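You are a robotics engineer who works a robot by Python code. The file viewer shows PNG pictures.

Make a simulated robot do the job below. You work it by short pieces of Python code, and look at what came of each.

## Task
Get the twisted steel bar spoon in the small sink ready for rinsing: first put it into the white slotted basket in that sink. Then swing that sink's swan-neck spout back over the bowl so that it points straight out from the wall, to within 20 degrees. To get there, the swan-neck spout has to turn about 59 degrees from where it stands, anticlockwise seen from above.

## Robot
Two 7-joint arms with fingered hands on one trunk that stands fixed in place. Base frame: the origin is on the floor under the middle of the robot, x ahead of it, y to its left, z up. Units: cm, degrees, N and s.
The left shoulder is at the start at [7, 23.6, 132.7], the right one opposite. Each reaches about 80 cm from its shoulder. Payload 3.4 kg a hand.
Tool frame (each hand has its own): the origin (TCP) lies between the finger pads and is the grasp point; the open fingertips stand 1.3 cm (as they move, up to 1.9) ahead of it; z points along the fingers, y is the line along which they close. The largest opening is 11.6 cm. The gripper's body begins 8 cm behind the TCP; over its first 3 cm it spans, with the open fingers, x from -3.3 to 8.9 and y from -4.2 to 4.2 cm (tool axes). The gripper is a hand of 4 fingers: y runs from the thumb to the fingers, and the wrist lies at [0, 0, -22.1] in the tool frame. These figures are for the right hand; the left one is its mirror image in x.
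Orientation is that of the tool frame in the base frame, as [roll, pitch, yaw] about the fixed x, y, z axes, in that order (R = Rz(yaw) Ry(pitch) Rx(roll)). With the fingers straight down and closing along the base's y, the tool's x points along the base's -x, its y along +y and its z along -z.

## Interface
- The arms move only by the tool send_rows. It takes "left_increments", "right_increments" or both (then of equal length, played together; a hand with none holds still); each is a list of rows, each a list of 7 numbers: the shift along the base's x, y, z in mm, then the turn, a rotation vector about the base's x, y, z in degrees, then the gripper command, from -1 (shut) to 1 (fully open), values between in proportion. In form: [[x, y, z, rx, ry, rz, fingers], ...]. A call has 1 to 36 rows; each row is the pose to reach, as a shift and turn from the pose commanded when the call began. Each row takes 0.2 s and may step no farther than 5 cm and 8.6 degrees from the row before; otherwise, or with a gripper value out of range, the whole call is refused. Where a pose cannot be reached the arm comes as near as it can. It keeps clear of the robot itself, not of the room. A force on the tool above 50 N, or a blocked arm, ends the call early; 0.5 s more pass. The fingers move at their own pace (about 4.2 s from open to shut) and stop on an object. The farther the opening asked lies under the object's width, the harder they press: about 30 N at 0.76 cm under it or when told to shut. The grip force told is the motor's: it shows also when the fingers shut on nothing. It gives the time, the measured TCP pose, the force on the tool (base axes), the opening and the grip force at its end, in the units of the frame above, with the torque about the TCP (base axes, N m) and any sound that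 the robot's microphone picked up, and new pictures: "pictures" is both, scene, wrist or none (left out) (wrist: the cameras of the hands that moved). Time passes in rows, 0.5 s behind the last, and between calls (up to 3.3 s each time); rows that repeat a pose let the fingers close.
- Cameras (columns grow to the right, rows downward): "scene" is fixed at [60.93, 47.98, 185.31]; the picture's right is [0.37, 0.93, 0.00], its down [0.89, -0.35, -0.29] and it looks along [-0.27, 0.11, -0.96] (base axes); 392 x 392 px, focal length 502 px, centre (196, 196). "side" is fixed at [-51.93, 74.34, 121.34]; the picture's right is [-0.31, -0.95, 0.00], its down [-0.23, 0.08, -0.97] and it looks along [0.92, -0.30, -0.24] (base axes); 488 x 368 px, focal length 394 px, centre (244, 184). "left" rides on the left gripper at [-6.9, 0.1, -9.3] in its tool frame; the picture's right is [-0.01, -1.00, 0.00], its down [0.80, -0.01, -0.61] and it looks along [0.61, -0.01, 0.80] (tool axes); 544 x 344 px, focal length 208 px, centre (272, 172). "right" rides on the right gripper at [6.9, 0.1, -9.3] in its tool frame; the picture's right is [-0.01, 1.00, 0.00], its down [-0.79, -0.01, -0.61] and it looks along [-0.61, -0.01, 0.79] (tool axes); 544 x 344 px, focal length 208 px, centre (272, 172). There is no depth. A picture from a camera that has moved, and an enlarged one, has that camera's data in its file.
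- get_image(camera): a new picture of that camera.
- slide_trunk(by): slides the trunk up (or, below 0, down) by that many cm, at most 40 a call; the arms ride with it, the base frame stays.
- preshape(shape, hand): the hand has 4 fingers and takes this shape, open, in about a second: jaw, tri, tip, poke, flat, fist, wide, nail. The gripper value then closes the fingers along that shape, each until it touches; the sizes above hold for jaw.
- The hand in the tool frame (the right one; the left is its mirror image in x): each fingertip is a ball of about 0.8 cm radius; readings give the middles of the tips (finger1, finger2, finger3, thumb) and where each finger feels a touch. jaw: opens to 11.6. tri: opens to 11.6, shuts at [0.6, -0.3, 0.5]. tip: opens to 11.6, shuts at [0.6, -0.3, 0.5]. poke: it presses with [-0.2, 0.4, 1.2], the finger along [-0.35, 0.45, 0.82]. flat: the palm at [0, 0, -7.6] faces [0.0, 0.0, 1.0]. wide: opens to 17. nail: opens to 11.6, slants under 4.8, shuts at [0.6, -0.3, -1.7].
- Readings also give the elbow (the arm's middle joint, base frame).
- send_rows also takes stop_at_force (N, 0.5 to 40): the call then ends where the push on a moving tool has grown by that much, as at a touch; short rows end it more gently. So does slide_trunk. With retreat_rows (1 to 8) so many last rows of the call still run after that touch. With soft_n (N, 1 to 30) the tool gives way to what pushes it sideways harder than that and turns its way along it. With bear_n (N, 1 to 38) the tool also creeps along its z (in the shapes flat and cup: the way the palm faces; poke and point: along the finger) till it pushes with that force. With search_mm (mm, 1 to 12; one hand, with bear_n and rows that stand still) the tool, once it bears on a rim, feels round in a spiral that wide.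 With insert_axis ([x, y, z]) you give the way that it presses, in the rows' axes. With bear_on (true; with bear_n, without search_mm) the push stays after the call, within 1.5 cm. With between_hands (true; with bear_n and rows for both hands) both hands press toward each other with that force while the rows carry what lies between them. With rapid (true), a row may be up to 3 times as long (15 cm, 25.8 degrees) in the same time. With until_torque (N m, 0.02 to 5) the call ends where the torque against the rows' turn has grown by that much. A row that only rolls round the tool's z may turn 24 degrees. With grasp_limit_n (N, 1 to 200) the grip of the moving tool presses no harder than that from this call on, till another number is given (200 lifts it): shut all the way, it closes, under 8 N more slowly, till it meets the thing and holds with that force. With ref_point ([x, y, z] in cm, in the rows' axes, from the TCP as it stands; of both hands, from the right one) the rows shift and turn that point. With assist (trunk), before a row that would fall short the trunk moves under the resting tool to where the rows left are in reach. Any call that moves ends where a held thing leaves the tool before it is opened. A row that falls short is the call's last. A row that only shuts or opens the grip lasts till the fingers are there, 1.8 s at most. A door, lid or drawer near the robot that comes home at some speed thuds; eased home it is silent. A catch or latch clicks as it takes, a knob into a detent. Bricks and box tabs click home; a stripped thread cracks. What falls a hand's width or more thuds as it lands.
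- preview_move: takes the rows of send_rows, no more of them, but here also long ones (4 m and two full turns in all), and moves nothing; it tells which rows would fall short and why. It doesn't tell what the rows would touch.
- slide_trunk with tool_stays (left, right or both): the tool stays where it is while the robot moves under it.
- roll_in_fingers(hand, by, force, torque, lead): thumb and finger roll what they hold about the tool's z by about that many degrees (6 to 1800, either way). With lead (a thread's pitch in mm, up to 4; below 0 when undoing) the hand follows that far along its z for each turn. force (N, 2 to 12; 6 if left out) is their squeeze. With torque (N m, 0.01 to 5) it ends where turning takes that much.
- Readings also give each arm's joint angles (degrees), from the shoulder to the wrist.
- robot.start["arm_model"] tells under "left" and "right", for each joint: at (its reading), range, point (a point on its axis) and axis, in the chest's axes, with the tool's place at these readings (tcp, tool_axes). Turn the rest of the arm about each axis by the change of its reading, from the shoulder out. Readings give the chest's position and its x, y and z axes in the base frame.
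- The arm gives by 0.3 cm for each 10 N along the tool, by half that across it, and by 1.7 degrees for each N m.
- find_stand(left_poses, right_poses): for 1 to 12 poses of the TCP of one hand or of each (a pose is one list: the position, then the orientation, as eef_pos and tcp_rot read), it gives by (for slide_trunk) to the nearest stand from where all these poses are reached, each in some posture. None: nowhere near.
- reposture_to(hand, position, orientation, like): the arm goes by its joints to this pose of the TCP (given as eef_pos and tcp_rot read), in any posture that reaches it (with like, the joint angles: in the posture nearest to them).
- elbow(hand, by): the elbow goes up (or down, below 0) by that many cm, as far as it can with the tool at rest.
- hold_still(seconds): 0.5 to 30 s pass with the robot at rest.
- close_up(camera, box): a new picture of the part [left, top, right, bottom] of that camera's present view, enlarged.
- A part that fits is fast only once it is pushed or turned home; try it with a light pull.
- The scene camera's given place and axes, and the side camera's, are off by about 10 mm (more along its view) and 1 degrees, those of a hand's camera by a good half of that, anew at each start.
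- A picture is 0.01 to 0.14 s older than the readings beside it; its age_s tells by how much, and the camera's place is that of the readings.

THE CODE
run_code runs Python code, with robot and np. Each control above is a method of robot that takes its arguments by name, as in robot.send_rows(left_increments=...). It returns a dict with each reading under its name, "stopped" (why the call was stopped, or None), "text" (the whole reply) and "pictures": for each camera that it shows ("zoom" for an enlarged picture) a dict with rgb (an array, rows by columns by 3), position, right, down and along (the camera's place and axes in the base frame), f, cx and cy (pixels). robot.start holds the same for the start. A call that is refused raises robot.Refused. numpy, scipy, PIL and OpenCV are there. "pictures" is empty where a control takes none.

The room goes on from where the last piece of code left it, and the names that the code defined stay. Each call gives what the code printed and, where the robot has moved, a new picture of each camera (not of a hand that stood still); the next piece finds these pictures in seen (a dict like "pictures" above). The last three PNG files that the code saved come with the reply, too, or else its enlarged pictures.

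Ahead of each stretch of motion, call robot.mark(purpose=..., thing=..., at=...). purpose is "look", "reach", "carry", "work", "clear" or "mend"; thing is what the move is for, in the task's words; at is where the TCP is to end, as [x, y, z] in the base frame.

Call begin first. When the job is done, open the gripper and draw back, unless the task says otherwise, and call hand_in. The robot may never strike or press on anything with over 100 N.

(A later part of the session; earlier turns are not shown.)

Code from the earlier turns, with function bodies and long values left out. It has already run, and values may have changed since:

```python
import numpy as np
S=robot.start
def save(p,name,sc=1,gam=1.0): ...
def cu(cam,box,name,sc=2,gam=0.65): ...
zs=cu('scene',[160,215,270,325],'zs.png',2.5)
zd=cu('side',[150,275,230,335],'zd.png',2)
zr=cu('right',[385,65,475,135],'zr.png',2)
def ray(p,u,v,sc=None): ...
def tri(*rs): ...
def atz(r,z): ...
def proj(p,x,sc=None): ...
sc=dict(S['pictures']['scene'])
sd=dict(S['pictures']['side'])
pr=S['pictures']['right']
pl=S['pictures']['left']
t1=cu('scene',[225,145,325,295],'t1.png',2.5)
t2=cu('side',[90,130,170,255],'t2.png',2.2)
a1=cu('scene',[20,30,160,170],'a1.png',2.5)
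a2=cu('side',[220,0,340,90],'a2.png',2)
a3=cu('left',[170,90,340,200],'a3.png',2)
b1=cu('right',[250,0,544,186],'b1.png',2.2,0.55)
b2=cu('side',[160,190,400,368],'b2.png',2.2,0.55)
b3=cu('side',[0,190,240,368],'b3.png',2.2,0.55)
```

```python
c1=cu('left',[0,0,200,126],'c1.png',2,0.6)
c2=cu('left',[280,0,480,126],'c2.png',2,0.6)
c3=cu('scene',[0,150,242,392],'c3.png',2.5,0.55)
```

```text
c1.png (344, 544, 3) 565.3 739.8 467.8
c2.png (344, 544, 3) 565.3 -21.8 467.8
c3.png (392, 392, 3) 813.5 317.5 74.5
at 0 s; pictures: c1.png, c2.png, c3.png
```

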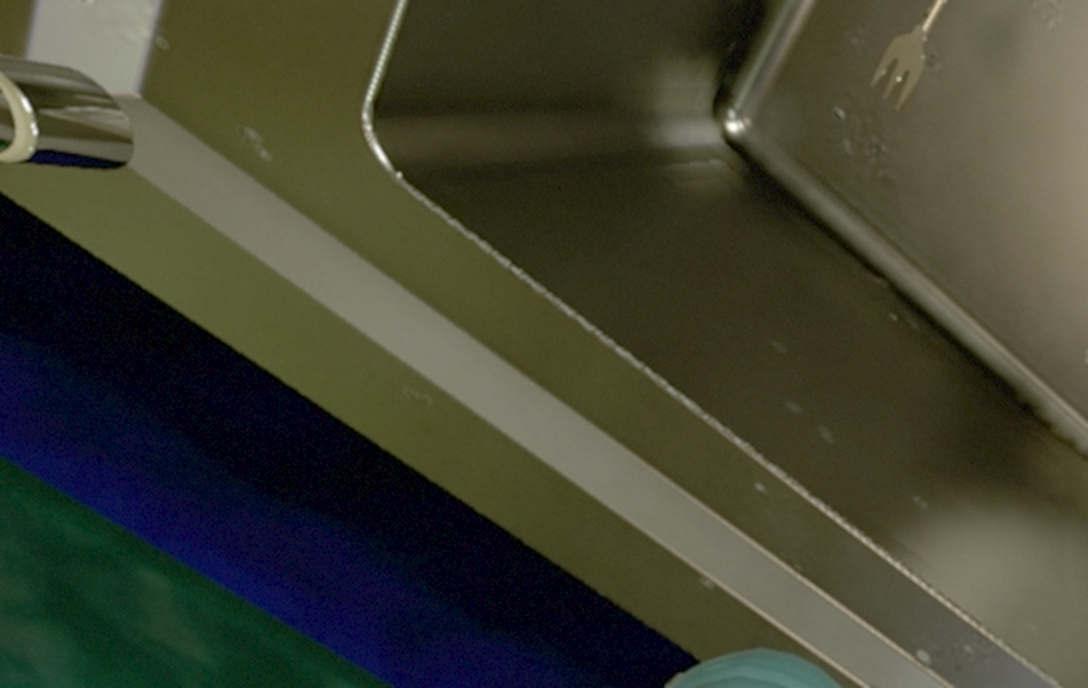

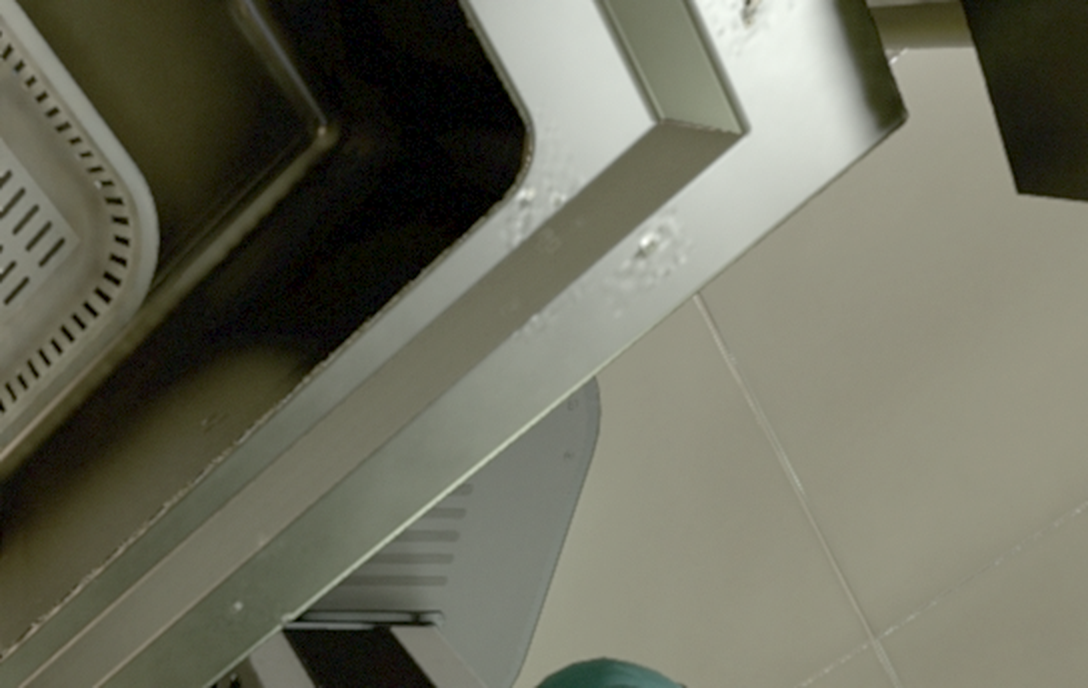

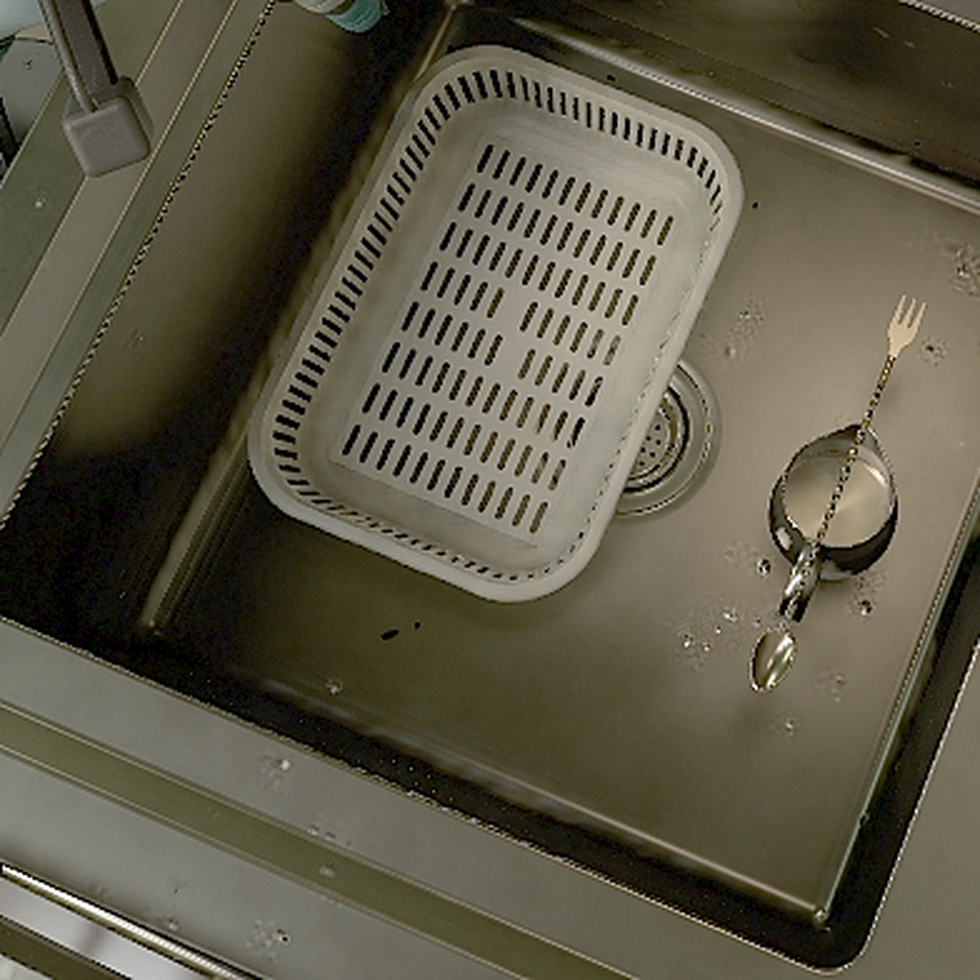

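```python
from scipy.optimize import least_squares
from scipy.spatial.transform import Rotation as Rot
def Rof(rpy): return Rot.from_euler('xyz',rpy,degrees=True).as_matrix()
Rl0=Rof(S['left_tcp_rot']);Pl0=np.array(S['left_eef_pos'])
tips=[Pl0+Rl0@np.array(t) for t in S['left_fingertips']]
print(np.round(tips,2))
obs=[('Ao','scene',a1,424,129),('Am','scene',a1,472,277),('Ai','scene',a1,513,373),('Dm','scene',t1,897,122),('Di','scene',t1,804,165),('Do','scene',sc,902,381),
('Ao','left',a3,426,641),('Am','left',a3,422,560),('Ai','left',a3,417,497),('Di','left',c1,138,94),('Bi','left',c2,660,120),('Bm','left',c2,747,132),('Bo','left',c2,907,119),
('Bo','right',b1,68,369),('Bm','right',b1,165,359),('Bi','right',b1,208,359),
('Bo','side',b2,1006,219),('Bm','side',b2,929,230),('Bi','side',b2,882,254),('Cm','side',t2,890,503),('Ci','side',t2,904,544),('Dm','side',b3,82,430),('Di','side',b3,156,447),
('ftip','left',c1,886,98),('fneck','left',c1,923,30),('ftip','scene',zs,588,76),('ftip','right',zr,970,66),('fneck','scene',zs,538,205),('fneck','right',zr,845,154),
('btip','scene',zs,243,943),('btip','side',zd,648,133),('btip','right',zr,241,588),
('bneck','scene',zs,296,812),('bneck','side',zd,572,207),('bneck','right',zr,329,520),
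('jsp','scene',zs,476,356),('jsp','right',zr,697,258),
('jre','scene',zs,374,615),('jre','side',zd,420,329),('jre','right',zr,483,413),
('tapb','scene',t1,433,860),('tapb','side',t2,574,752),('tapb','right',b1,955,575),
('noz','scene',t1,405,147),('noz','side',t2,458,351),('noz','left',c1,112,128),
('T0','scene',a1,492,858),('T1','scene',a1,430,690),('T0','side',a2,185,563),('T1','side',a2,231,559),('T2','side',a2,692,565),('T3','side',a2,630,570),
]
cams=['scene','side','left','right']
free=['ftip','fneck','btip','bneck','jsp','jre','tapb','noz']
def unpack(x):
    C={c:x[6*i:6*i+6] for i,c in enumerate(cams)}
    cx,cy,th,zt,zi,wo,do,m1,m2=x[24:33]
    u=np.array([np.cos(th),np.sin(th),0]);n=np.array([-np.sin(th),np.cos(th),0])  # u along wall (to right), n toward wall
    P={}
    for nm,(a,b) in dict(A=(-1,-1),B=(1,-1),C=(1,1),D=(-1,1)).items():
        for s,m,z in (('o',0,zt),('m',m1,zt),('i',m2,zi)):
            P[nm+s]=np.array([cx,cy,z])+u*a*(wo-m)+n*b*(do-m)
    for i,k in enumerate(free):P[k]=x[33+3*i:36+3*i]
    for i in range(4):P['T%d'%i]=tips[i]
    return C,P
def corr(p,c):
    q=dict(p);Rm=Rot.from_rotvec(np.radians(c[3:])).as_matrix()
    q['position']=np.array(p['position'])+c[:3]
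    for k in('right','down','along'):q[k]=Rm@np.array(p[k])
    return q
def res(x,show=False):
    C,P=unpack(x);r=[]
    for nm,c,p,u,v in obs:
        q=corr(p,C[c]);o,d=ray(q,u,v);w=P[nm]-o;e=w-d*(w@d)
        sg=0.12
        if nm in('tapb','noz','jsp','jre'):sg=0.25
        if nm[0]=='T':sg=0.15
        r+=list(e/sg)
        if show:print(nm,c,np.linalg.norm(e).round(2),end=' | ')
    for c in cams:
        k=1 if c in('scene','side') else 0.55
        r+=list(C[c][:3]/(0.9*k))+list(C[c][3:]/(0.8*k))
    return np.array(r)
x0=np.r_[np.zeros(24),40,50,np.radians(-42),81,79,33,33,4,6,[36,65,65,39,63,65,55,50,65,52,52,65,43,60,65,48,56,65,52,69,79,36,72,100]]
sol=least_squares(res,x0);res(sol.x,True)
CC,PP=unpack(sol.x)
print();print({c:v.round(2) for c,v in CC.items()});print(sol.x[24:33].round(2),np.degrees(sol.x[26]))
for k,v in PP.items():print(k,v.round(2))
cov=np.linalg.inv(sol.jac.T@sol.jac);print(np.sqrt(np.diag(cov))[24:].round(2))
```

```text
[[ 32.93  45.85 125.32]
 [ 29.07  45.89 125.36]
 [ 29.17  32.59 125.32]
 [ 32.97  32.66 125.37]]
Ao scene 0.23 | Am scene 0.16 | Ai scene 0.07 | Dm scene 0.15 | Di scene 0.06 | Do scene 0.22 | Ao left 0.18 | Am left 0.2 | Ai left 0.07 | Di left 0.06 | Bi left 0.09 | Bm left 0.29 | Bo left 0.2 | Bo right 0.22 | Bm right 0.32 | Bi right 0.11 | Bo side 0.1 | Bm side 0.12 | Bi side 0.1 | Cm side 0.05 | Ci side 0.09 | Dm side 0.03 | Di side 0.06 | ftip left 0.03 | fneck left 0.08 | ftip scene 0.04 | ftip right 0.03 | fneck scene 0.08 | fneck right 0.03 | btip scene 0.01 | btip side 0.02 | btip right 0.02 | bneck scene 0.08 | bneck side 0.08 | bneck right 0.01 | jsp scene 0.04 | jsp right 0.04 | jre scene 0.13 | jre side 0.1 | jre right 0.06 | tapb scene 0.07 | tapb side 0.07 | tapb right 0.09 | noz scene 0.12 | noz side 0.3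 | noz left 0.2 | T0 scene 0.06 | T1 scene 0.15 | T0 side 0.05 | T1 side 0.13 | T2 side 0.1 | T3 side 0.05 | 
{'scene': array([-0.7 ,  0.35,  1.25,  0.78, -0.55, -1.02]), 'side': array([-0.01, -0.51, -0.  , -0.71, -0.21, -0.22]), 'left': array([-0.1 , -0.27,  0.26, -0.59,  0.13,  0.28]), 'right': array([-0.37,  0.49, -0.13,  0.46,  0.54,  0.19])}
[36.43 50.84 -0.78 80.23 78.86 35.41 35.47  4.34  6.54] -44.6985274009351
Ao [-13.69  50.54  80.23]
Am [-7.56 50.57 80.23]
Ai [-4.44 50.58 78.86]
Bo [36.65  0.72 80.23]
Bm [36.62  6.85 80.23]
Bi [36.6   9.97 78.86]
Co [86.55 51.15 80.23]
Cm [80.42 51.12 80.23]
Ci [77.3  51.1  78.86]
Do [ 36.21 100.97  80.23]
Dm [36.24 94.83 80.23]
Di [36.26 91.71 78.86]
ftip [36.22 68.75 62.86]
fneck [39.02 66.03 62.83]
btip [54.58 50.6  63.22]
bneck [51.94 53.14 63.01]
jsp [42.38 62.62 62.85]
jre [47.89 57.36 62.79]
tapb [53.33 69.48 78.88]
noz [ 36.29  72.98 100.4 ]
T0 [ 32.93  45.85 125.32]
T1 [ 29.07  45.89 125.36]
T2 [ 29.17  32.59 125.32]
T3 [ 32.97  32.66 125.37]
[0.27 0.26 0.   0.31 0.32 0.23 0.23 0.06 0.07 0.32 0.34 0.55 0.32 0.33
 0.54 0.35 0.27 0.45 0.35 0.27 0.45 0.36 0.4  0.69 0.37 0.31 0.5  0.38
 0.34 0.4  0.32 0.3  0.28]
at 0 s; pictures: none, as the robot has not moved
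```

```python
d1=cu('left',[170,0,350,114],'d1.png',2,0.8)
d2=cu('right',[320,0,480,101],'d2.png',2,0.8)
d3=cu('scene',[50,155,200,305],'d3.png',2.5,0.8)
```

```text
d1.png (344, 544, 3) 627.2 308.2 519.0
d2.png (344, 544, 3) 706.6 -163.2 584.8
d3.png (392, 392, 3) 1312.5 381.5 107.1
at 0 s; pictures: d1.png, d2.png, d3.png
```

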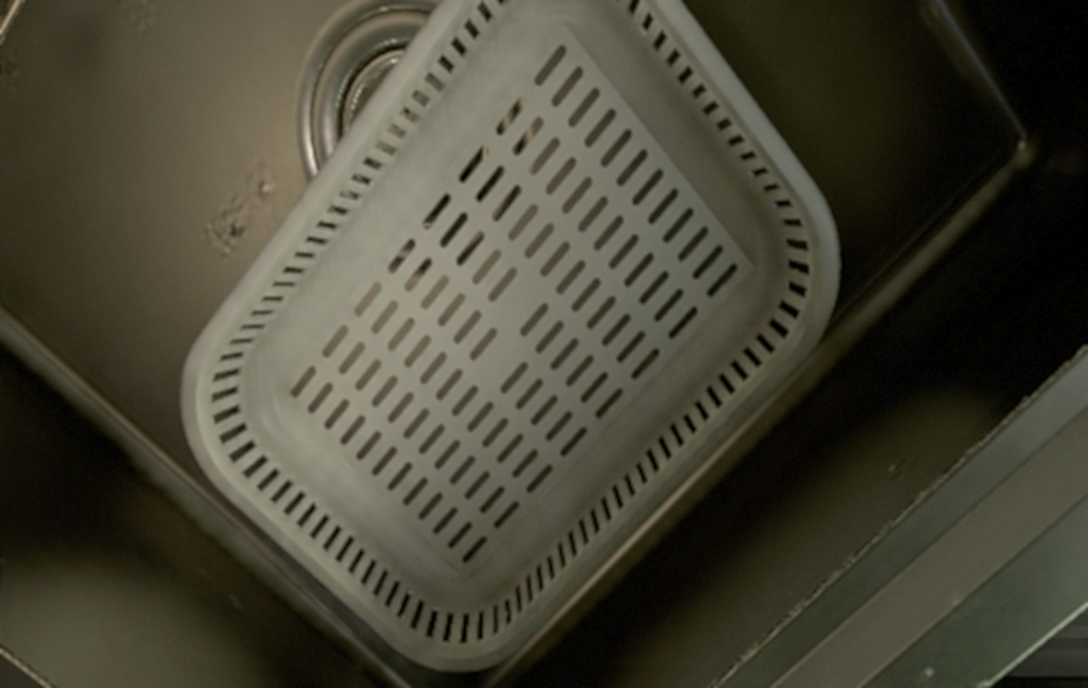

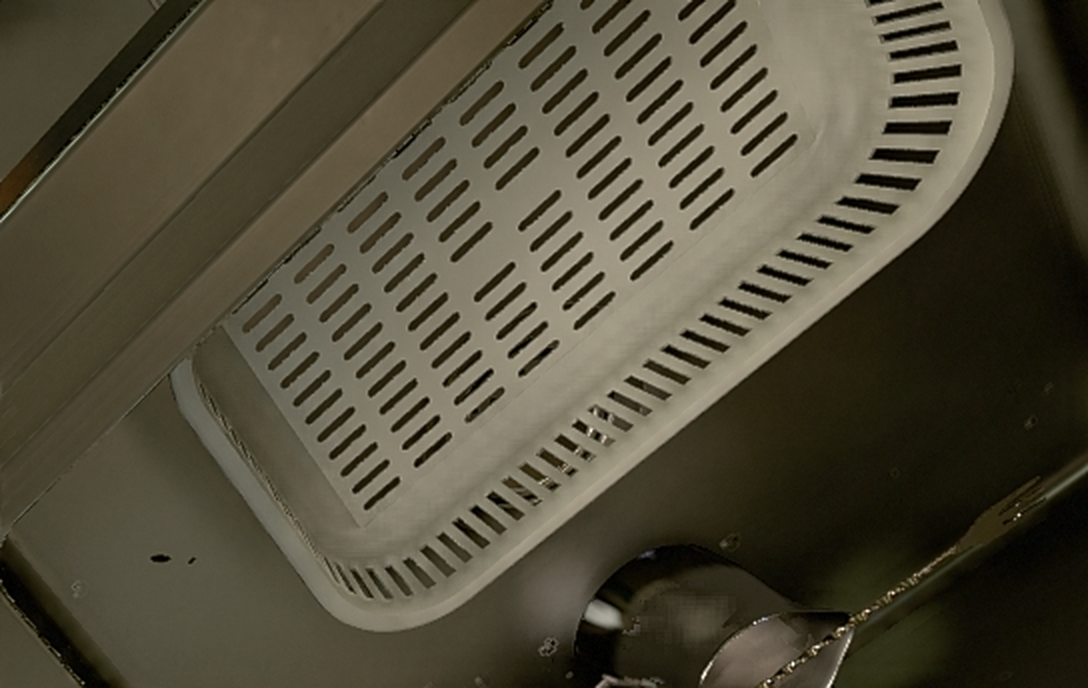

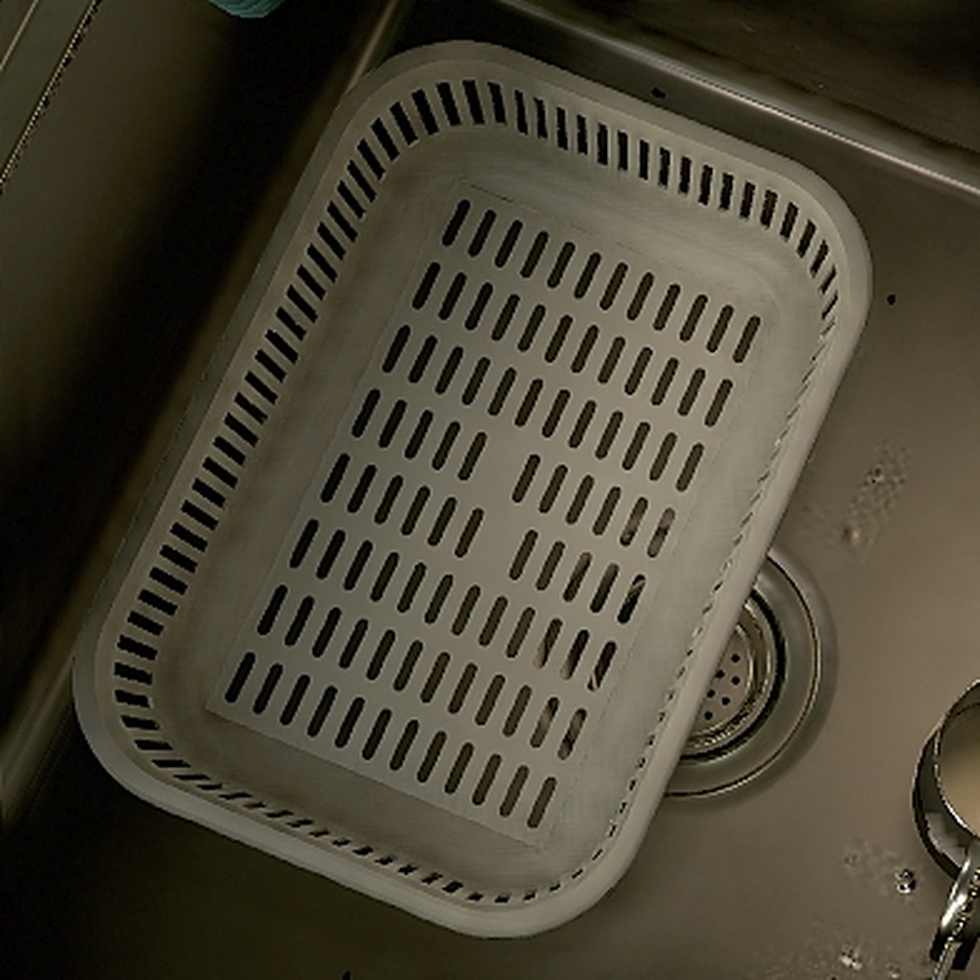

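```python
obs+=[('kA','scene',d3,457,222),('kD','scene',d3,747,339),('kB','scene',d3,239,677),('kC','scene',d3,541,803),
('kA','left',d1,474,550),('kD','left',d1,303,381),('kB','left',d1,723,280),('kC','left',d1,550,64),
('kD','right',d2,774,156),('kB','right',d2,261,313),('kC','right',d2,382,493),
('spk','scene',c3,390,634),('spk','right',d2,160,558),('drp','scene',zs,255,666),('drp','right',zr,256,295)]
free+=['kA','kB','kC','kD','spk','drp']
_un=unpack
def unpack(x):
    C,P=_un(x)
    cx,cy,th,zt,zi,wo,do,m1,m2=x[24:33]
    return C,P
x0=np.r_[sol.x,[15,46,55,30,31,55,40,41,55,25,56,55,45,30,55,48,52,55]]
sol=least_squares(res,x0,loss='soft_l1');res(sol.x,True)
CC,PP=unpack(sol.x)
print();print({c:v.round(2) for c,v in CC.items()});print(sol.x[24:33].round(2),np.degrees(sol.x[26]))
for k in free:print(k,PP[k].round(2))
def R_(c,p,u,v):return ray(corr(p,CC[c]),u,v)
kc=np.mean([PP[k] for k in('kA','kB','kC','kD')],0);ax=PP['kB']+PP['kC']-PP['kA']-PP['kD'];print('basket',kc,np.degrees(np.arctan2(ax[1],ax[0])),np.linalg.norm(ax)/2)
th=sol.x[26];U=np.array([np.cos(th),np.sin(th),0]);N=np.array([-np.sin(th),np.cos(th),0])
def un(p):return np.array([p@U,p@N,p[2]]).round(1)
print('kc',un(kc),'spoon',un(PP['ftip']),un(PP['btip']),'tap',un(PP['tapb']))
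for u,v in[(660,108),(290,860),(205,400),(760,570)]:print('rim',un(atz(R_('scene',d3,u,v),61)))
for u,v in[(240,258),(718,445),(520,972),(0,750)]:print('bowl',un(atz(R_('scene',sc,u,v),78.9)))
print('bigsink corner',tri(R_('side',sd,893,468),R_('right',pr,245,88)))
pv=robot.preview_move(left_increments=[[140,200,-400,0,0,-44.7,-0.5]])
print(pv)
print(robot.find_stand(left_poses=[[45.4,59.7,62.8,180,0,135.3]]))
```

```text
Ao scene 0.27 | Am scene 0.13 | Ai scene 0.04 | Dm scene 0.14 | Di scene 0.05 | Do scene 0.23 | Ao left 0.2 | Am left 0.18 | Ai left 0.07 | Di left 0.04 | Bi left 0.1 | Bm left 0.3 | Bo left 0.19 | Bo right 0.11 | Bm right 0.41 | Bi right 0.04 | Bo side 0.1 | Bm side 0.13 | Bi side 0.09 | Cm side 0.04 | Ci side 0.1 | Dm side 0.03 | Di side 0.06 | ftip left 0.02 | fneck left 0.06 | ftip scene 0.03 | ftip right 0.01 | fneck scene 0.08 | fneck right 0.03 | btip scene 0.02 | btip side 0.0 | btip right 0.02 | bneck scene 0.09 | bneck side 0.08 | bneck right 0.0 | jsp scene 0.04 | jsp right 0.04 | jre scene 0.14 | jre side 0.09 | jre right 0.06 | tapb scene 0.11 | tapb side 0.09 | tapb right 0.14 | noz scene 0.11 | noz side 0.32 | noz left 0.18 | T0 scene 0.06 | T1 scene 0.14 | T0 side 0.04 | T1 side 0.13 | T2 side 0.09 | T3 side 0.04 | kA scene 0.02 | kD scene 0.03 | kB scene 0.06 | kC scene 0.05 | kA left 0.02 | kD left 0.03 | kB left 0.2 | kC left 0.08 | kD right 0.04 | kB right 0.2 | kC right 0.05 | spk scene 0.03 | spk right 0.03 | drp scene 0.0 | drp right 0.0 | 
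{'scene': array([-0.69,  0.27,  1.37,  0.83, -0.58, -1.06]), 'side': array([-0.16, -0.5 ,  0.02, -0.69, -0.2 , -0.18]), 'left': array([-0.12, -0.21,  0.28, -0.62,  0.07,  0.27]), 'right': array([-0.16,  0.44, -0.02,  0.53,  0.85, -0.02])}
[36.49 50.89 -0.78 80.12 78.75 35.48 35.56  4.35  6.56] -44.69898839261815
ftip [36.29 68.8  62.88]
fneck [39.09 66.08 62.82]
btip [54.65 50.63 63.07]
bneck [52.01 53.18 62.86]
jsp [42.45 62.69 62.79]
jre [47.96 57.43 62.66]
tapb [53.46 69.54 78.77]
noz [ 36.32  73.02 100.37]
kA [13.58 47.1  51.74]
kB [29.21 32.22 54.04]
kC [38.34 41.72 51.99]
kD [23.26 56.7  52.01]
spk [41.63 30.16 51.58]
drp [46.87 54.23 51.68]
basket [26.09688078 44.43339394 52.44756106] -44.18205203747665 21.44600415969616
kc [-12.7  49.9  52.4] spoon [-22.6  74.4  62.9] [ 3.2 74.4 63.1] tap [-10.9  87.   78.8]
rim [-28.8  50.9  61. ]
rim [ 4.2 50.  61. ]
rim [-10.8  39.2  61. ]
rim [-12.8  62.1  61. ]
bowl [-34.2  35.7  78.9]
bowl [-33.8  83.8  78.9]
bowl [14.7 83.6 78.9]
bowl [14.8 36.7 78.9]
bigsink corner (array([34.35, -3.99, 87.39]), [0.24, 0.24])
{'stopped': None, 'text': 'every row is in reach\nleft fingertips at the last pose, as now bent (base frame): [[51.0, 62.6, 85.4], [48.3, 65.2, 85.4], [39.0, 55.9, 85.4], [41.7, 53.2, 85.4]]', 'every row is in reach': '', 'left fingertips at the last pose, as now bent (base frame)': [[51.0, 62.6, 85.4], [48.3, 65.2, 85.4], [39.0, 55.9, 85.4], [41.7, 53.2, 85.4]], 'pictures': {}}
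{'stopped': None, 'text': 'by: -50.0', 'by': -50.0, 'pictures': {}}
at 0 s; pictures: scene, side
```

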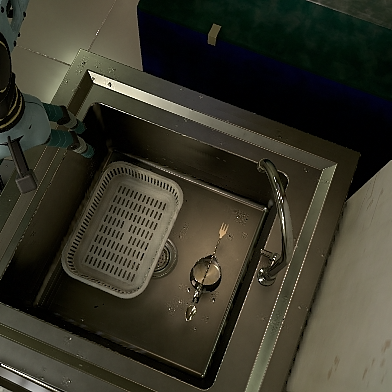

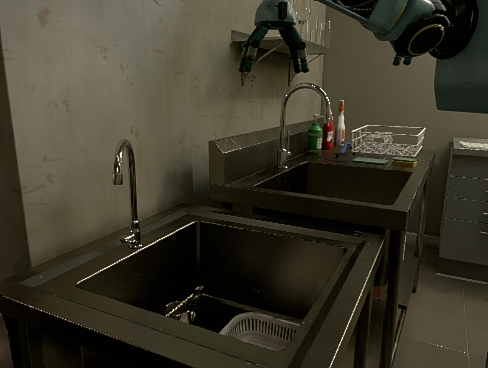

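```python
obs=[o for o in obs if not(o[0]=='kB' and o[1]=='right')]
sol=least_squares(res,sol.x,loss='soft_l1');CC,PP=unpack(sol.x)
for k in free:print(k,PP[k].round(2))
cur=S
def show(r):
    global cur
    cur=r
    for k in('stopped','clock','left_eef_pos','left_tcp_rot','left_force','left_moment','left_width','left_finger_force','left_fingertips','left_joint angles','left_elbow','chest position','right_eef_pos'):
        if k in r:print(k,r[k])
    for k in r:
        if 'touch' in k or 'sound' in k or 'heard' in k: print(k,r[k])
def ease(n):
    t=np.arange(1,n+1)/n;return t*t*(3-2*t)
def g_of(w):return w/11.6*2-1
def rows_to(pos,R,n,g):
    p0=np.array(cur['left_eef_pos']);R0=Rof(cur['left_tcp_rot'])
    rv=np.degrees(Rot.from_matrix(R@R0.T).as_rotvec());d=(np.array(pos)-p0)*10
    return [[*map(float,d*s),*map(float,rv*s),float(g)] for s in ease(n)]
Rg=Rof([180,0,135.3])
robot.mark(purpose='reach',thing='twisted steel bar spoon',at=[45.7,59.5,69.5])
r=robot.preshape(shape='tri',hand='left')
r=robot.slide_trunk(by=-28);show(r)
rows=rows_to([45.7,59.5,69.5],Rg,18,g_of(2.2))
pv=robot.preview_move(left_increments=rows);print(pv['text'])
if r['stopped'] is None and 'every row is in reach' in pv['text']:
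    r=robot.send_rows(left_increments=rows);show(r);print(r['text'])
```

```text
ftip [36.32 68.82 62.78]
fneck [39.12 66.1  62.74]
btip [54.7  50.63 63.06]
bneck [52.05 53.18 62.84]
jsp [42.49 62.7  62.73]
jre [48.   57.43 62.64]
tapb [53.48 69.55 78.76]
noz [ 36.36  73.02 100.36]
kA [13.54 47.12 51.53]
kB [28.8  32.05 52.13]
kC [38.38 41.71 51.97]
kD [23.29 56.71 51.9 ]
spk [41.68 30.15 51.59]
drp [46.92 54.23 51.66]
stopped None
clock 4.9
left_eef_pos [31.11, 39.46, 97.83]
left_tcp_rot [-179.8, 0.0, -180.0]
left_force [0.7, -0.2, 0.3]
left_moment [0.02, -0.02, 0.01]
left_width 11.59
left_finger_force 0.2
left_fingertips [[-1.91, 6.61, 0.49], [1.95, 6.65, 0.45], [1.85, -6.65, 0.53], [-1.95, -6.58, 0.48]]
left_joint angles [44.6, 108.3, -20.5, 123.6, -64.5, 103.1, -63.6]
left_elbow [3.33, 49.88, 112.11]
chest position [0.17, 0.23, 104.66]
right_eef_pos [28.33, 1.18, 100.13]
every row is in reach
left fingertips at the last pose, as now bent (base frame): [[51.6, 62.6, 69.1], [48.9, 65.3, 69.1], [39.6, 55.9, 69.0], [42.3, 53.2, 69.0]]
stopped None
clock 9.1
left_eef_pos [45.53, 59.27, 69.52]
left_tcp_rot [179.8, 0.1, 135.3]
left_force [-0.1, 0.1, 0.4]
left_moment [0.0, -0.02, -0.02]
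left_width 2.12
left_finger_force 0.0
left_fingertips [[-1.88, 1.95, 0.4], [1.84, 1.9, 0.44], [1.85, -1.93, 0.51], [-1.83, -1.9, 0.51]]
left_joint angles [41.3, 64.9, -39.3, 55.3, -108.2, 83.0, -151.8]
left_elbow [17.56, 47.45, 96.28]
chest position [0.17, 0.21, 104.65]
right_eef_pos [28.53, 1.2, 99.87]
clock: 9.1
left_eef_pos: [45.53, 59.27, 69.52]
left_tcp_rot: [179.8, 0.1, 135.3]
left_force: [-0.1, 0.1, 0.4]
left_moment: [0.0, -0.02, -0.02]
left_width: 2.12
left_finger_force: 0.0
left_shape: tri
left_fingertips: [[-1.88, 1.95, 0.4], [1.84, 1.9, 0.44], [1.85, -1.93, 0.51], [-1.83, -1.9, 0.51]]
left_joint angles: [41.3, 64.9, -39.3, 55.3, -108.2, 83.0, -151.8]
left_elbow: [17.56, 47.45, 96.28]
right_eef_pos: [28.53, 1.2, 99.87]
right_tcp_rot: [-180.0, -0.2, 180.0]
right_force: [-0.5, -0.5, 0.6]
right_moment: [0.02, -0.02, 0.02]
right_width: 11.61
right_finger_force: 0.2
right_shape: jaw
right_fingertips: [[1.89, 6.52, 0.47], [-1.92, 6.58, 0.5], [-1.95, -6.59, 0.48], [1.86, -6.6, 0.55]]
right_joint angles: [146.0, 16.2, -104.4, 112.5, -37.9, 76.9, 172.7]
right_elbow: [22.99, -28.56, 126.75]
left joints allow a turn about the tool's z of: [20.0, -330.0]
trunk travel left (down, up): [-55.3, 38.7]
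chest position: [0.17, 0.21, 104.65]
chest axes: [[1.0, 0.0, -0.0021], [0.0, 1.0, -0.0018], [0.0021, 0.0018, 1.0]]
at 9 s; pictures: scene, right, left, side
```

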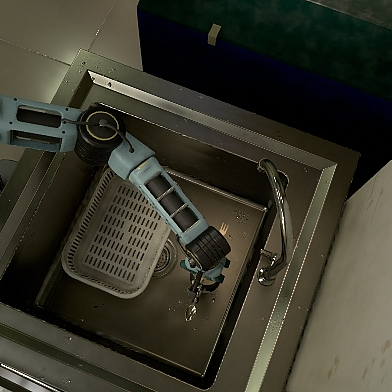

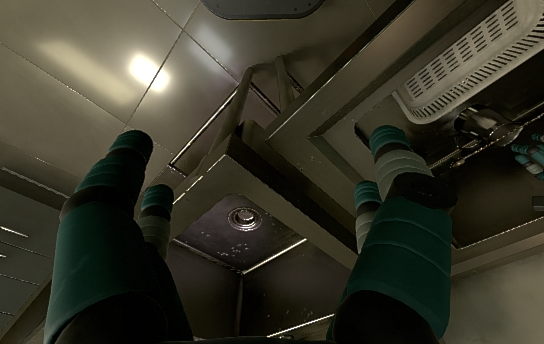

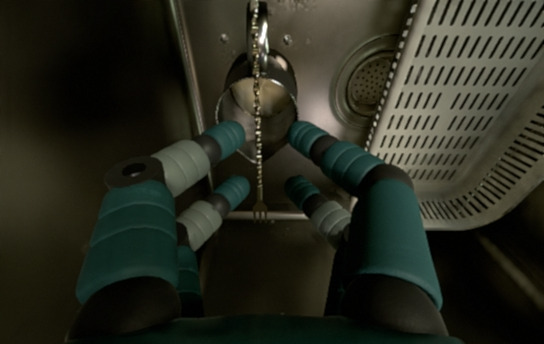

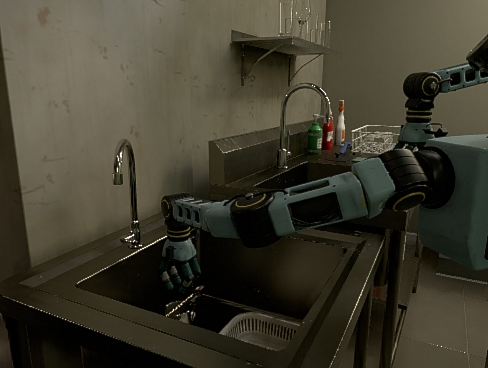

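```python
e1=cu('left',[130,0,400,240],'e1.png',2.4,0.65)
e2=cu('side',[140,250,230,330],'e2.png',2.2,0.55)
e3=cu('right',[440,90,544,180],'e3.png',2.2,0.55)
print({k:v for k,v in e1.items() if k!='rgb'})
```

```text
e1.png (344, 544, 3) 297.9 282.0 246.5
e2.png (368, 488, 3) 1814.5 515.4 -303.6
e3.png (344, 544, 3) 794.4 -495.6 313.4
{'position': array([50.57, 54.58, 78.63]), 'right': array([-0.6957, -0.7183, -0.0041]), 'down': array([-0.5721,  0.5508,  0.6077]), 'along': array([-0.4343,  0.4252, -0.7941]), 'f': 297.9, 'cx': 282.0, 'cy': 246.5, 'age_s': 0.044, 'sc': 2.4}
at 9 s; pictures: e1.png, e2.png, e3.png
```

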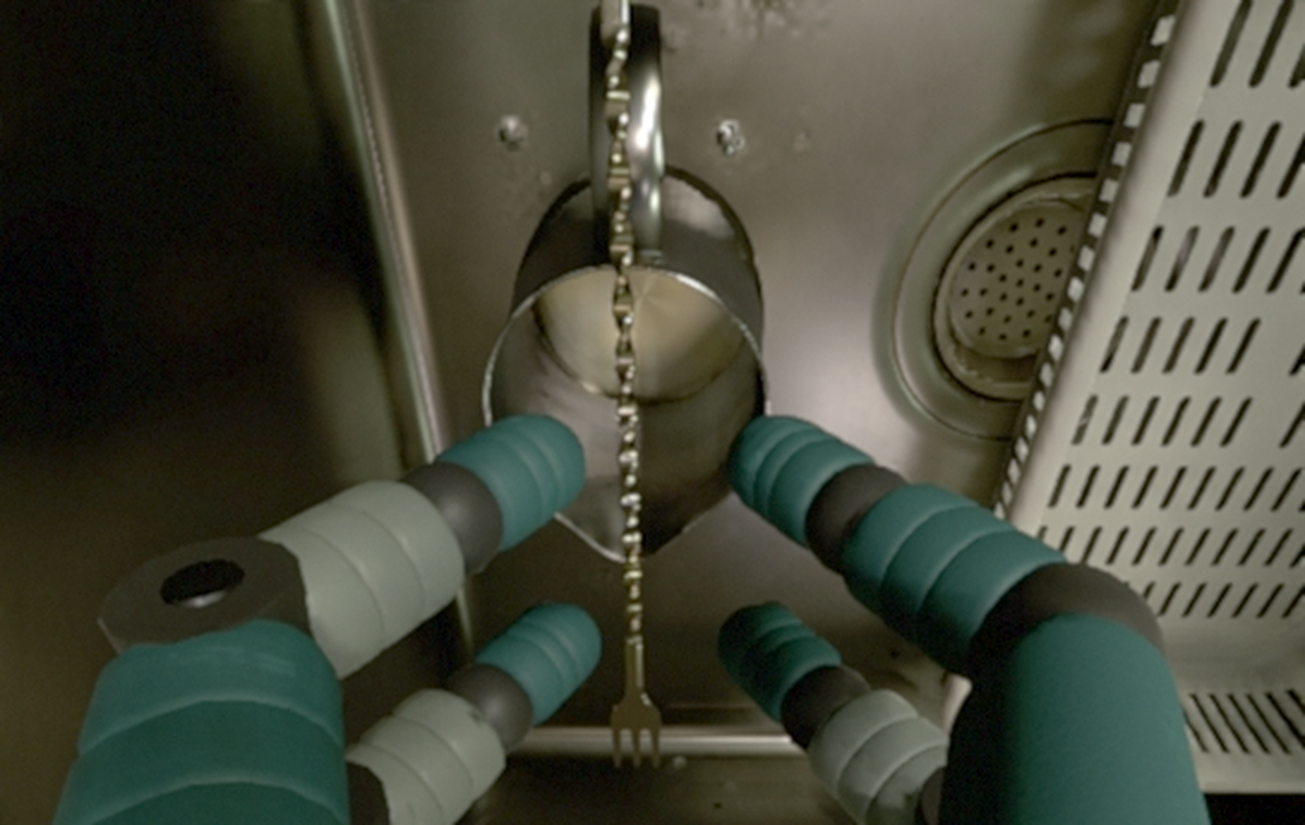

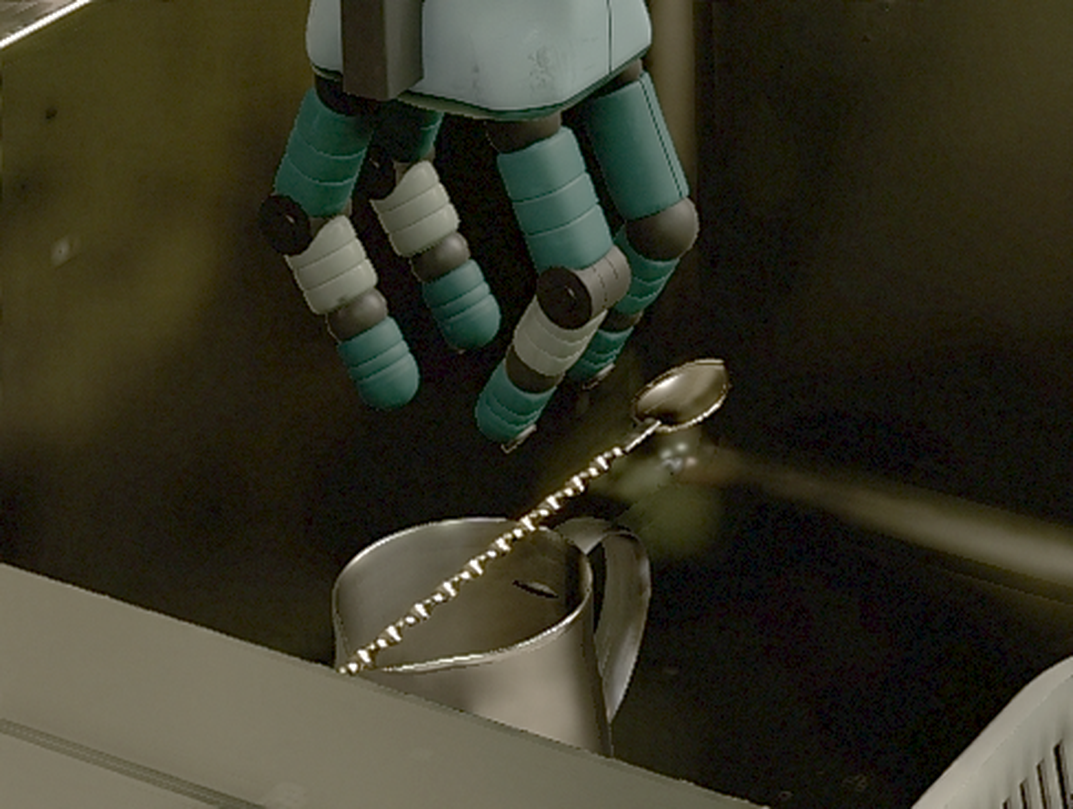

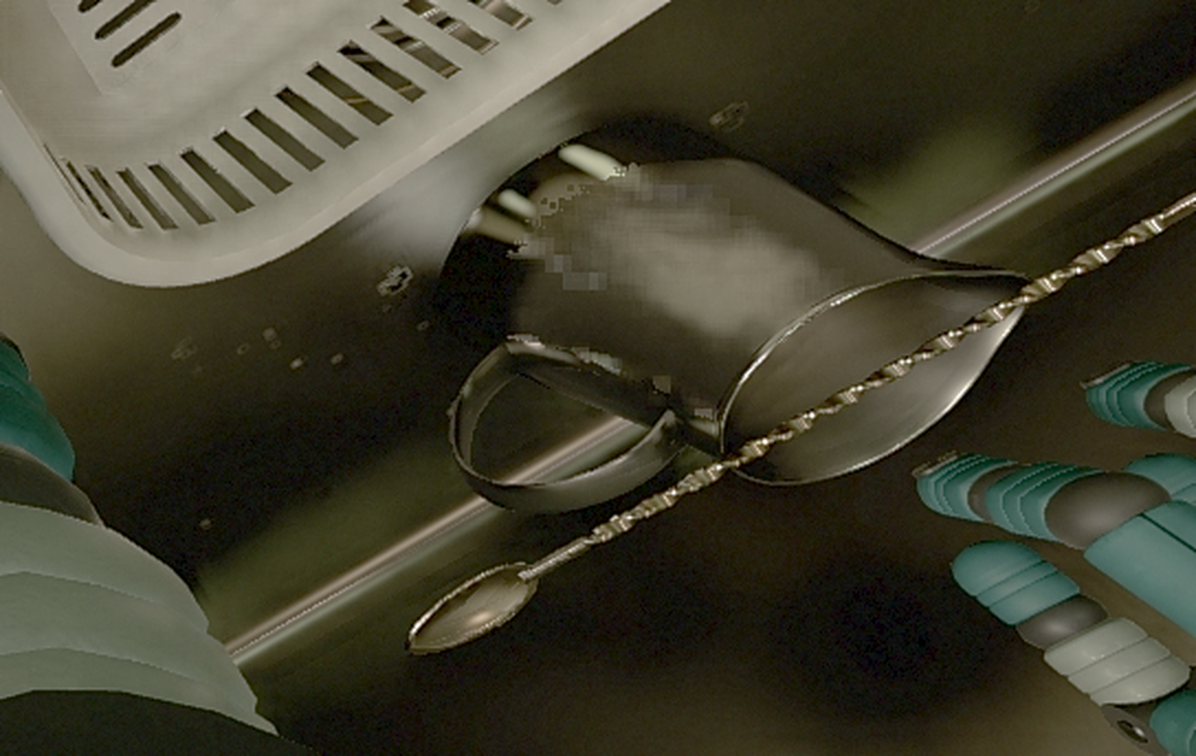

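```python
def corr(p,c):
    q=dict(p);B=np.array([p['right'],p['down'],p['along']]).T
    B2=B@Rot.from_rotvec(np.radians(c[3:])).as_matrix()
    q['position']=np.array(p['position'])+B@c[:3]
    q['right'],q['down'],q['along']=B2.T
    return q
R1=Rof(cur['left_tcp_rot']);P1=np.array(cur['left_eef_pos'])
tips1=[P1+R1@np.array(t) for t in cur['left_fingertips']]
def unpack(x):
    C,P=_un(x)
    for i in range(4):P['Tb%d'%i]=tips1[i]
    return C,P
obs+=[('Tb0','left',e1,535,466),('Tb1','left',e1,562,641),('Tb2','left',e1,760,642),('Tb3','left',e1,780,466),
('Tb0','side',e2,470,320),('Tb1','side',e2,388,379),('Tb2','side',e2,505,413),
('Tb3','right',e3,950,483),('Tb2','right',e3,1120,393),('Tb0','right',e3,985,568),
('ftip','left',e1,637,768),('fneck','left',e1,636,690),('jsp','left',e1,632,562),('jre','left',e1,623,266),('drp','left',e1,729,135),
('btip','right',e3,410,645),('bneck','right',e3,525,575),('drp','right',e3,395,280)]
x0=sol.x.copy();x0[:24]=0
sol=least_squares(res,x0,loss='soft_l1');CC,PP=unpack(sol.x);res(sol.x,True);print()
print({c:v.round(2) for c,v in CC.items()})
def un(p):return np.array([p@U,p@N,p[2]]).round(2)
for k in free:print(k,PP[k].round(2),un(PP[k]))
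print('tcp',un(P1))
for u,v in[(623,266),(560,276),(510,325),(485,400),(560,517),(615,560),(690,527),(766,400),(745,328),(690,278)]:print('rim',un(atz(R_('left',e1,u,v),PP['jre'][2]-0.1)))
for u,v in[(616,10),(620,150),(625,330),(629,470),(634,620),(636,690),(612,720),(661,720),(626,660),(644,660)]:print('rod',un(atz(R_('left',e1,u,v),PP['fneck'][2])))
for u,v in[(476,356),(430,366),(370,388),(320,432),(295,500),(315,570),(374,615),(450,620),(520,575),(543,500),(525,425),(500,378)]:print('rimS',un(atz(R_('scene',zs,u,v),PP['jre'][2]-0.1)))
```

```text
Ao scene 0.32 | Am scene 0.09 | Ai scene 0.02 | Dm scene 0.09 | Di scene 0.05 | Do scene 0.3 | Ao left 0.18 | Am left 0.21 | Ai left 0.1 | Di left 0.05 | Bi left 0.12 | Bm left 0.35 | Bo left 0.12 | Bo right 0.15 | Bm right 0.38 | Bi right 0.06 | Bo side 0.15 | Bm side 0.14 | Bi side 0.06 | Cm side 0.08 | Ci side 0.09 | Dm side 0.09 | Di side 0.04 | ftip left 0.05 | fneck left 0.04 | ftip scene 0.05 | ftip right 0.01 | fneck scene 0.08 | fneck right 0.03 | btip scene 0.06 | btip side 0.01 | btip right 0.06 | bneck scene 0.06 | bneck side 0.1 | bneck right 0.05 | jsp scene 0.08 | jsp right 0.03 | jre scene 0.12 | jre side 0.11 | jre right 0.13 | tapb scene 0.13 | tapb side 0.13 | tapb right 0.2 | noz scene 0.07 | noz side 0.27 | noz left 0.17 | T0 scene 0.02 | T1 scene 0.17 | T0 side 0.06 | T1 side 0.05 | T2 side 0.13 | T3 side 0.08 | kA scene 0.04 | kD scene 0.04 | kB scene 0.01 | kC scene 0.03 | kA left 0.04 | kD left 0.02 | kB left 0.01 | kC left 0.04 | kD right 0.03 | kC right 0.02 | spk scene 0.05 | spk right 0.05 | drp scene 0.05 | drp right 0.01 | Tb0 left 0.09 | Tb1 left 0.12 | Tb2 left 0.04 | Tb3 left 0.03 | Tb0 side 0.07 | Tb1 side 0.01 | Tb2 side 0.07 | Tb3 right 0.09 | Tb2 right 0.07 | Tb0 right 0.11 | ftip left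 0.06 | fneck left 0.03 | jsp left 0.05 | jre left 0.07 | drp left 0.11 | btip right 0.1 | bneck right 0.03 | drp right 0.05 | 
{'scene': array([-0.32, -1.15, -1.58, -0.33,  1.6 ,  0.74]), 'side': array([ 0.98, -0.07, -0.11,  0.41, -0.04, -0.39]), 'left': array([ 0.42,  0.16, -0.34,  0.01,  0.32,  0.05]), 'right': array([ 0.77,  0.19, -0.43,  0.77,  0.19,  0.32])}
ftip [36.68 69.22 62.76] [-22.61  75.    62.76]
fneck [39.47 66.44 62.8 ] [-18.67  74.99  62.8 ]
btip [55.06 50.95 62.98] [ 3.3  74.94 62.98]
bneck [52.43 53.5  62.77] [-0.37 74.91 62.77]
jsp [42.88 63.07 62.66] [-13.88  75.    62.66]
jre [48.38 57.73 62.55] [-6.21 75.07 62.55]
tapb [53.86 69.87 78.8 ] [-10.86  87.55  78.8 ]
noz [ 36.6   73.23 100.45] [-25.49  77.8  100.45]
kA [13.75 47.49 51.19] [-23.63  43.43  51.19]
kB [29.07 32.33 51.76] [-2.08 43.43 51.76]
kC [38.71 42.03 51.78] [-2.04 57.1  51.78]
kD [23.57 57.11 51.76] [-23.42  57.18  51.76]
spk [42.02 30.41 51.34] [ 8.47 51.17 51.34]
drp [47.35 54.61 51.42] [-4.76 72.12 51.42]
tcp [-9.33 74.15 69.52]
rim [-6.17 75.04 62.45]
rim [-6.39 76.42 62.45]
rim [-7.46 77.64 62.45]
rim [-9.24 78.47 62.45]
rim [-12.52  76.94  62.45]
rim [-13.92  75.52  62.45]
rim [-12.79  73.43  62.45]
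rim [-9.15 71.69 62.45]
rim [-7.45 72.31 62.45]
rim [-6.39 73.59 62.45]
rod [-1.88 75.01 62.8 ]
rod [-4.   75.01 62.8 ]
rod [-7.42 75.01 62.8 ]
rod [-10.9   75.02  62.8 ]
rod [-15.81  75.01  62.8 ]
rod [-18.71  75.01  62.8 ]
rod [-20.12  75.83  62.8 ]
rod [-20.1   74.22  62.8 ]
rod [-17.42  75.29  62.8 ]
rod [-17.41  74.74  62.8 ]
rimS [-13.97  74.94  62.45]
rimS [-13.22  73.84  62.45]
rimS [-12.    72.51  62.45]
rimS [-10.33  71.67  62.45]
rimS [-8.3  71.74 62.45]
rimS [-6.71 72.97 62.45]
rimS [-6.18 74.95 62.45]
rimS [-6.84 76.95 62.45]
rimS [-8.72 78.3  62.45]
rimS [-10.91  78.14  62.45]
rimS [-12.67  76.92  62.45]
rimS [-13.65  75.79  62.45]
at 9 s; pictures: none, as the robot has not moved
```

```python
def W(u,n,z):return U*u+N*n+np.array([0,0,z])
G=W(-9.68,75.0,63.12)
robot.mark(purpose='reach',thing='twisted steel bar spoon',at=list(map(float,G.round(1))))
rows=rows_to(W(-9.68,75.0,64.7),Rg,6,g_of(1.27))
r=robot.send_rows(left_increments=rows,stop_at_force=4);show(r);print(un(np.array(r['left_eef_pos'])))
f1=cu('left',[170,100,360,300],'f1.png',2.4,0.65)
f2=cu('side',[150,275,215,330],'f2.png',2.2,0.55)
f3=cu('right',[460,100,535,160],'f3.png',2.2,0.55)
```

```text
stopped None
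clock 12.6
left_eef_pos [45.95, 60.08, 64.93]
left_tcp_rot [-180.0, -0.1, 135.4]
left_force [0.1, -0.6, -0.8]
left_moment [0.05, -0.02, 0.03]
left_width 1.37
left_finger_force 0.0
left_fingertips [[-1.92, 1.39, 0.5], [1.92, 1.42, 0.53], [1.83, -1.43, 0.54], [-1.9, -1.48, 0.43]]
left_joint angles [44.3, 57.3, -41.5, 41.2, -111.0, 77.8, -158.5]
left_elbow [19.95, 45.44, 94.63]
chest position [0.18, 0.2, 104.65]
right_eef_pos [28.54, 1.19, 99.86]
[-9.6  75.03 64.93]
f1.png (344, 544, 3) 357.5 284.0 123.8
f2.png (368, 488, 3) 2639.2 655.5 -608.9
f3.png (344, 544, 3) 1191.6 -1015.5 412.8
at 13 s; pictures: scene, left, side, f1.png, f2.png, f3.png
```

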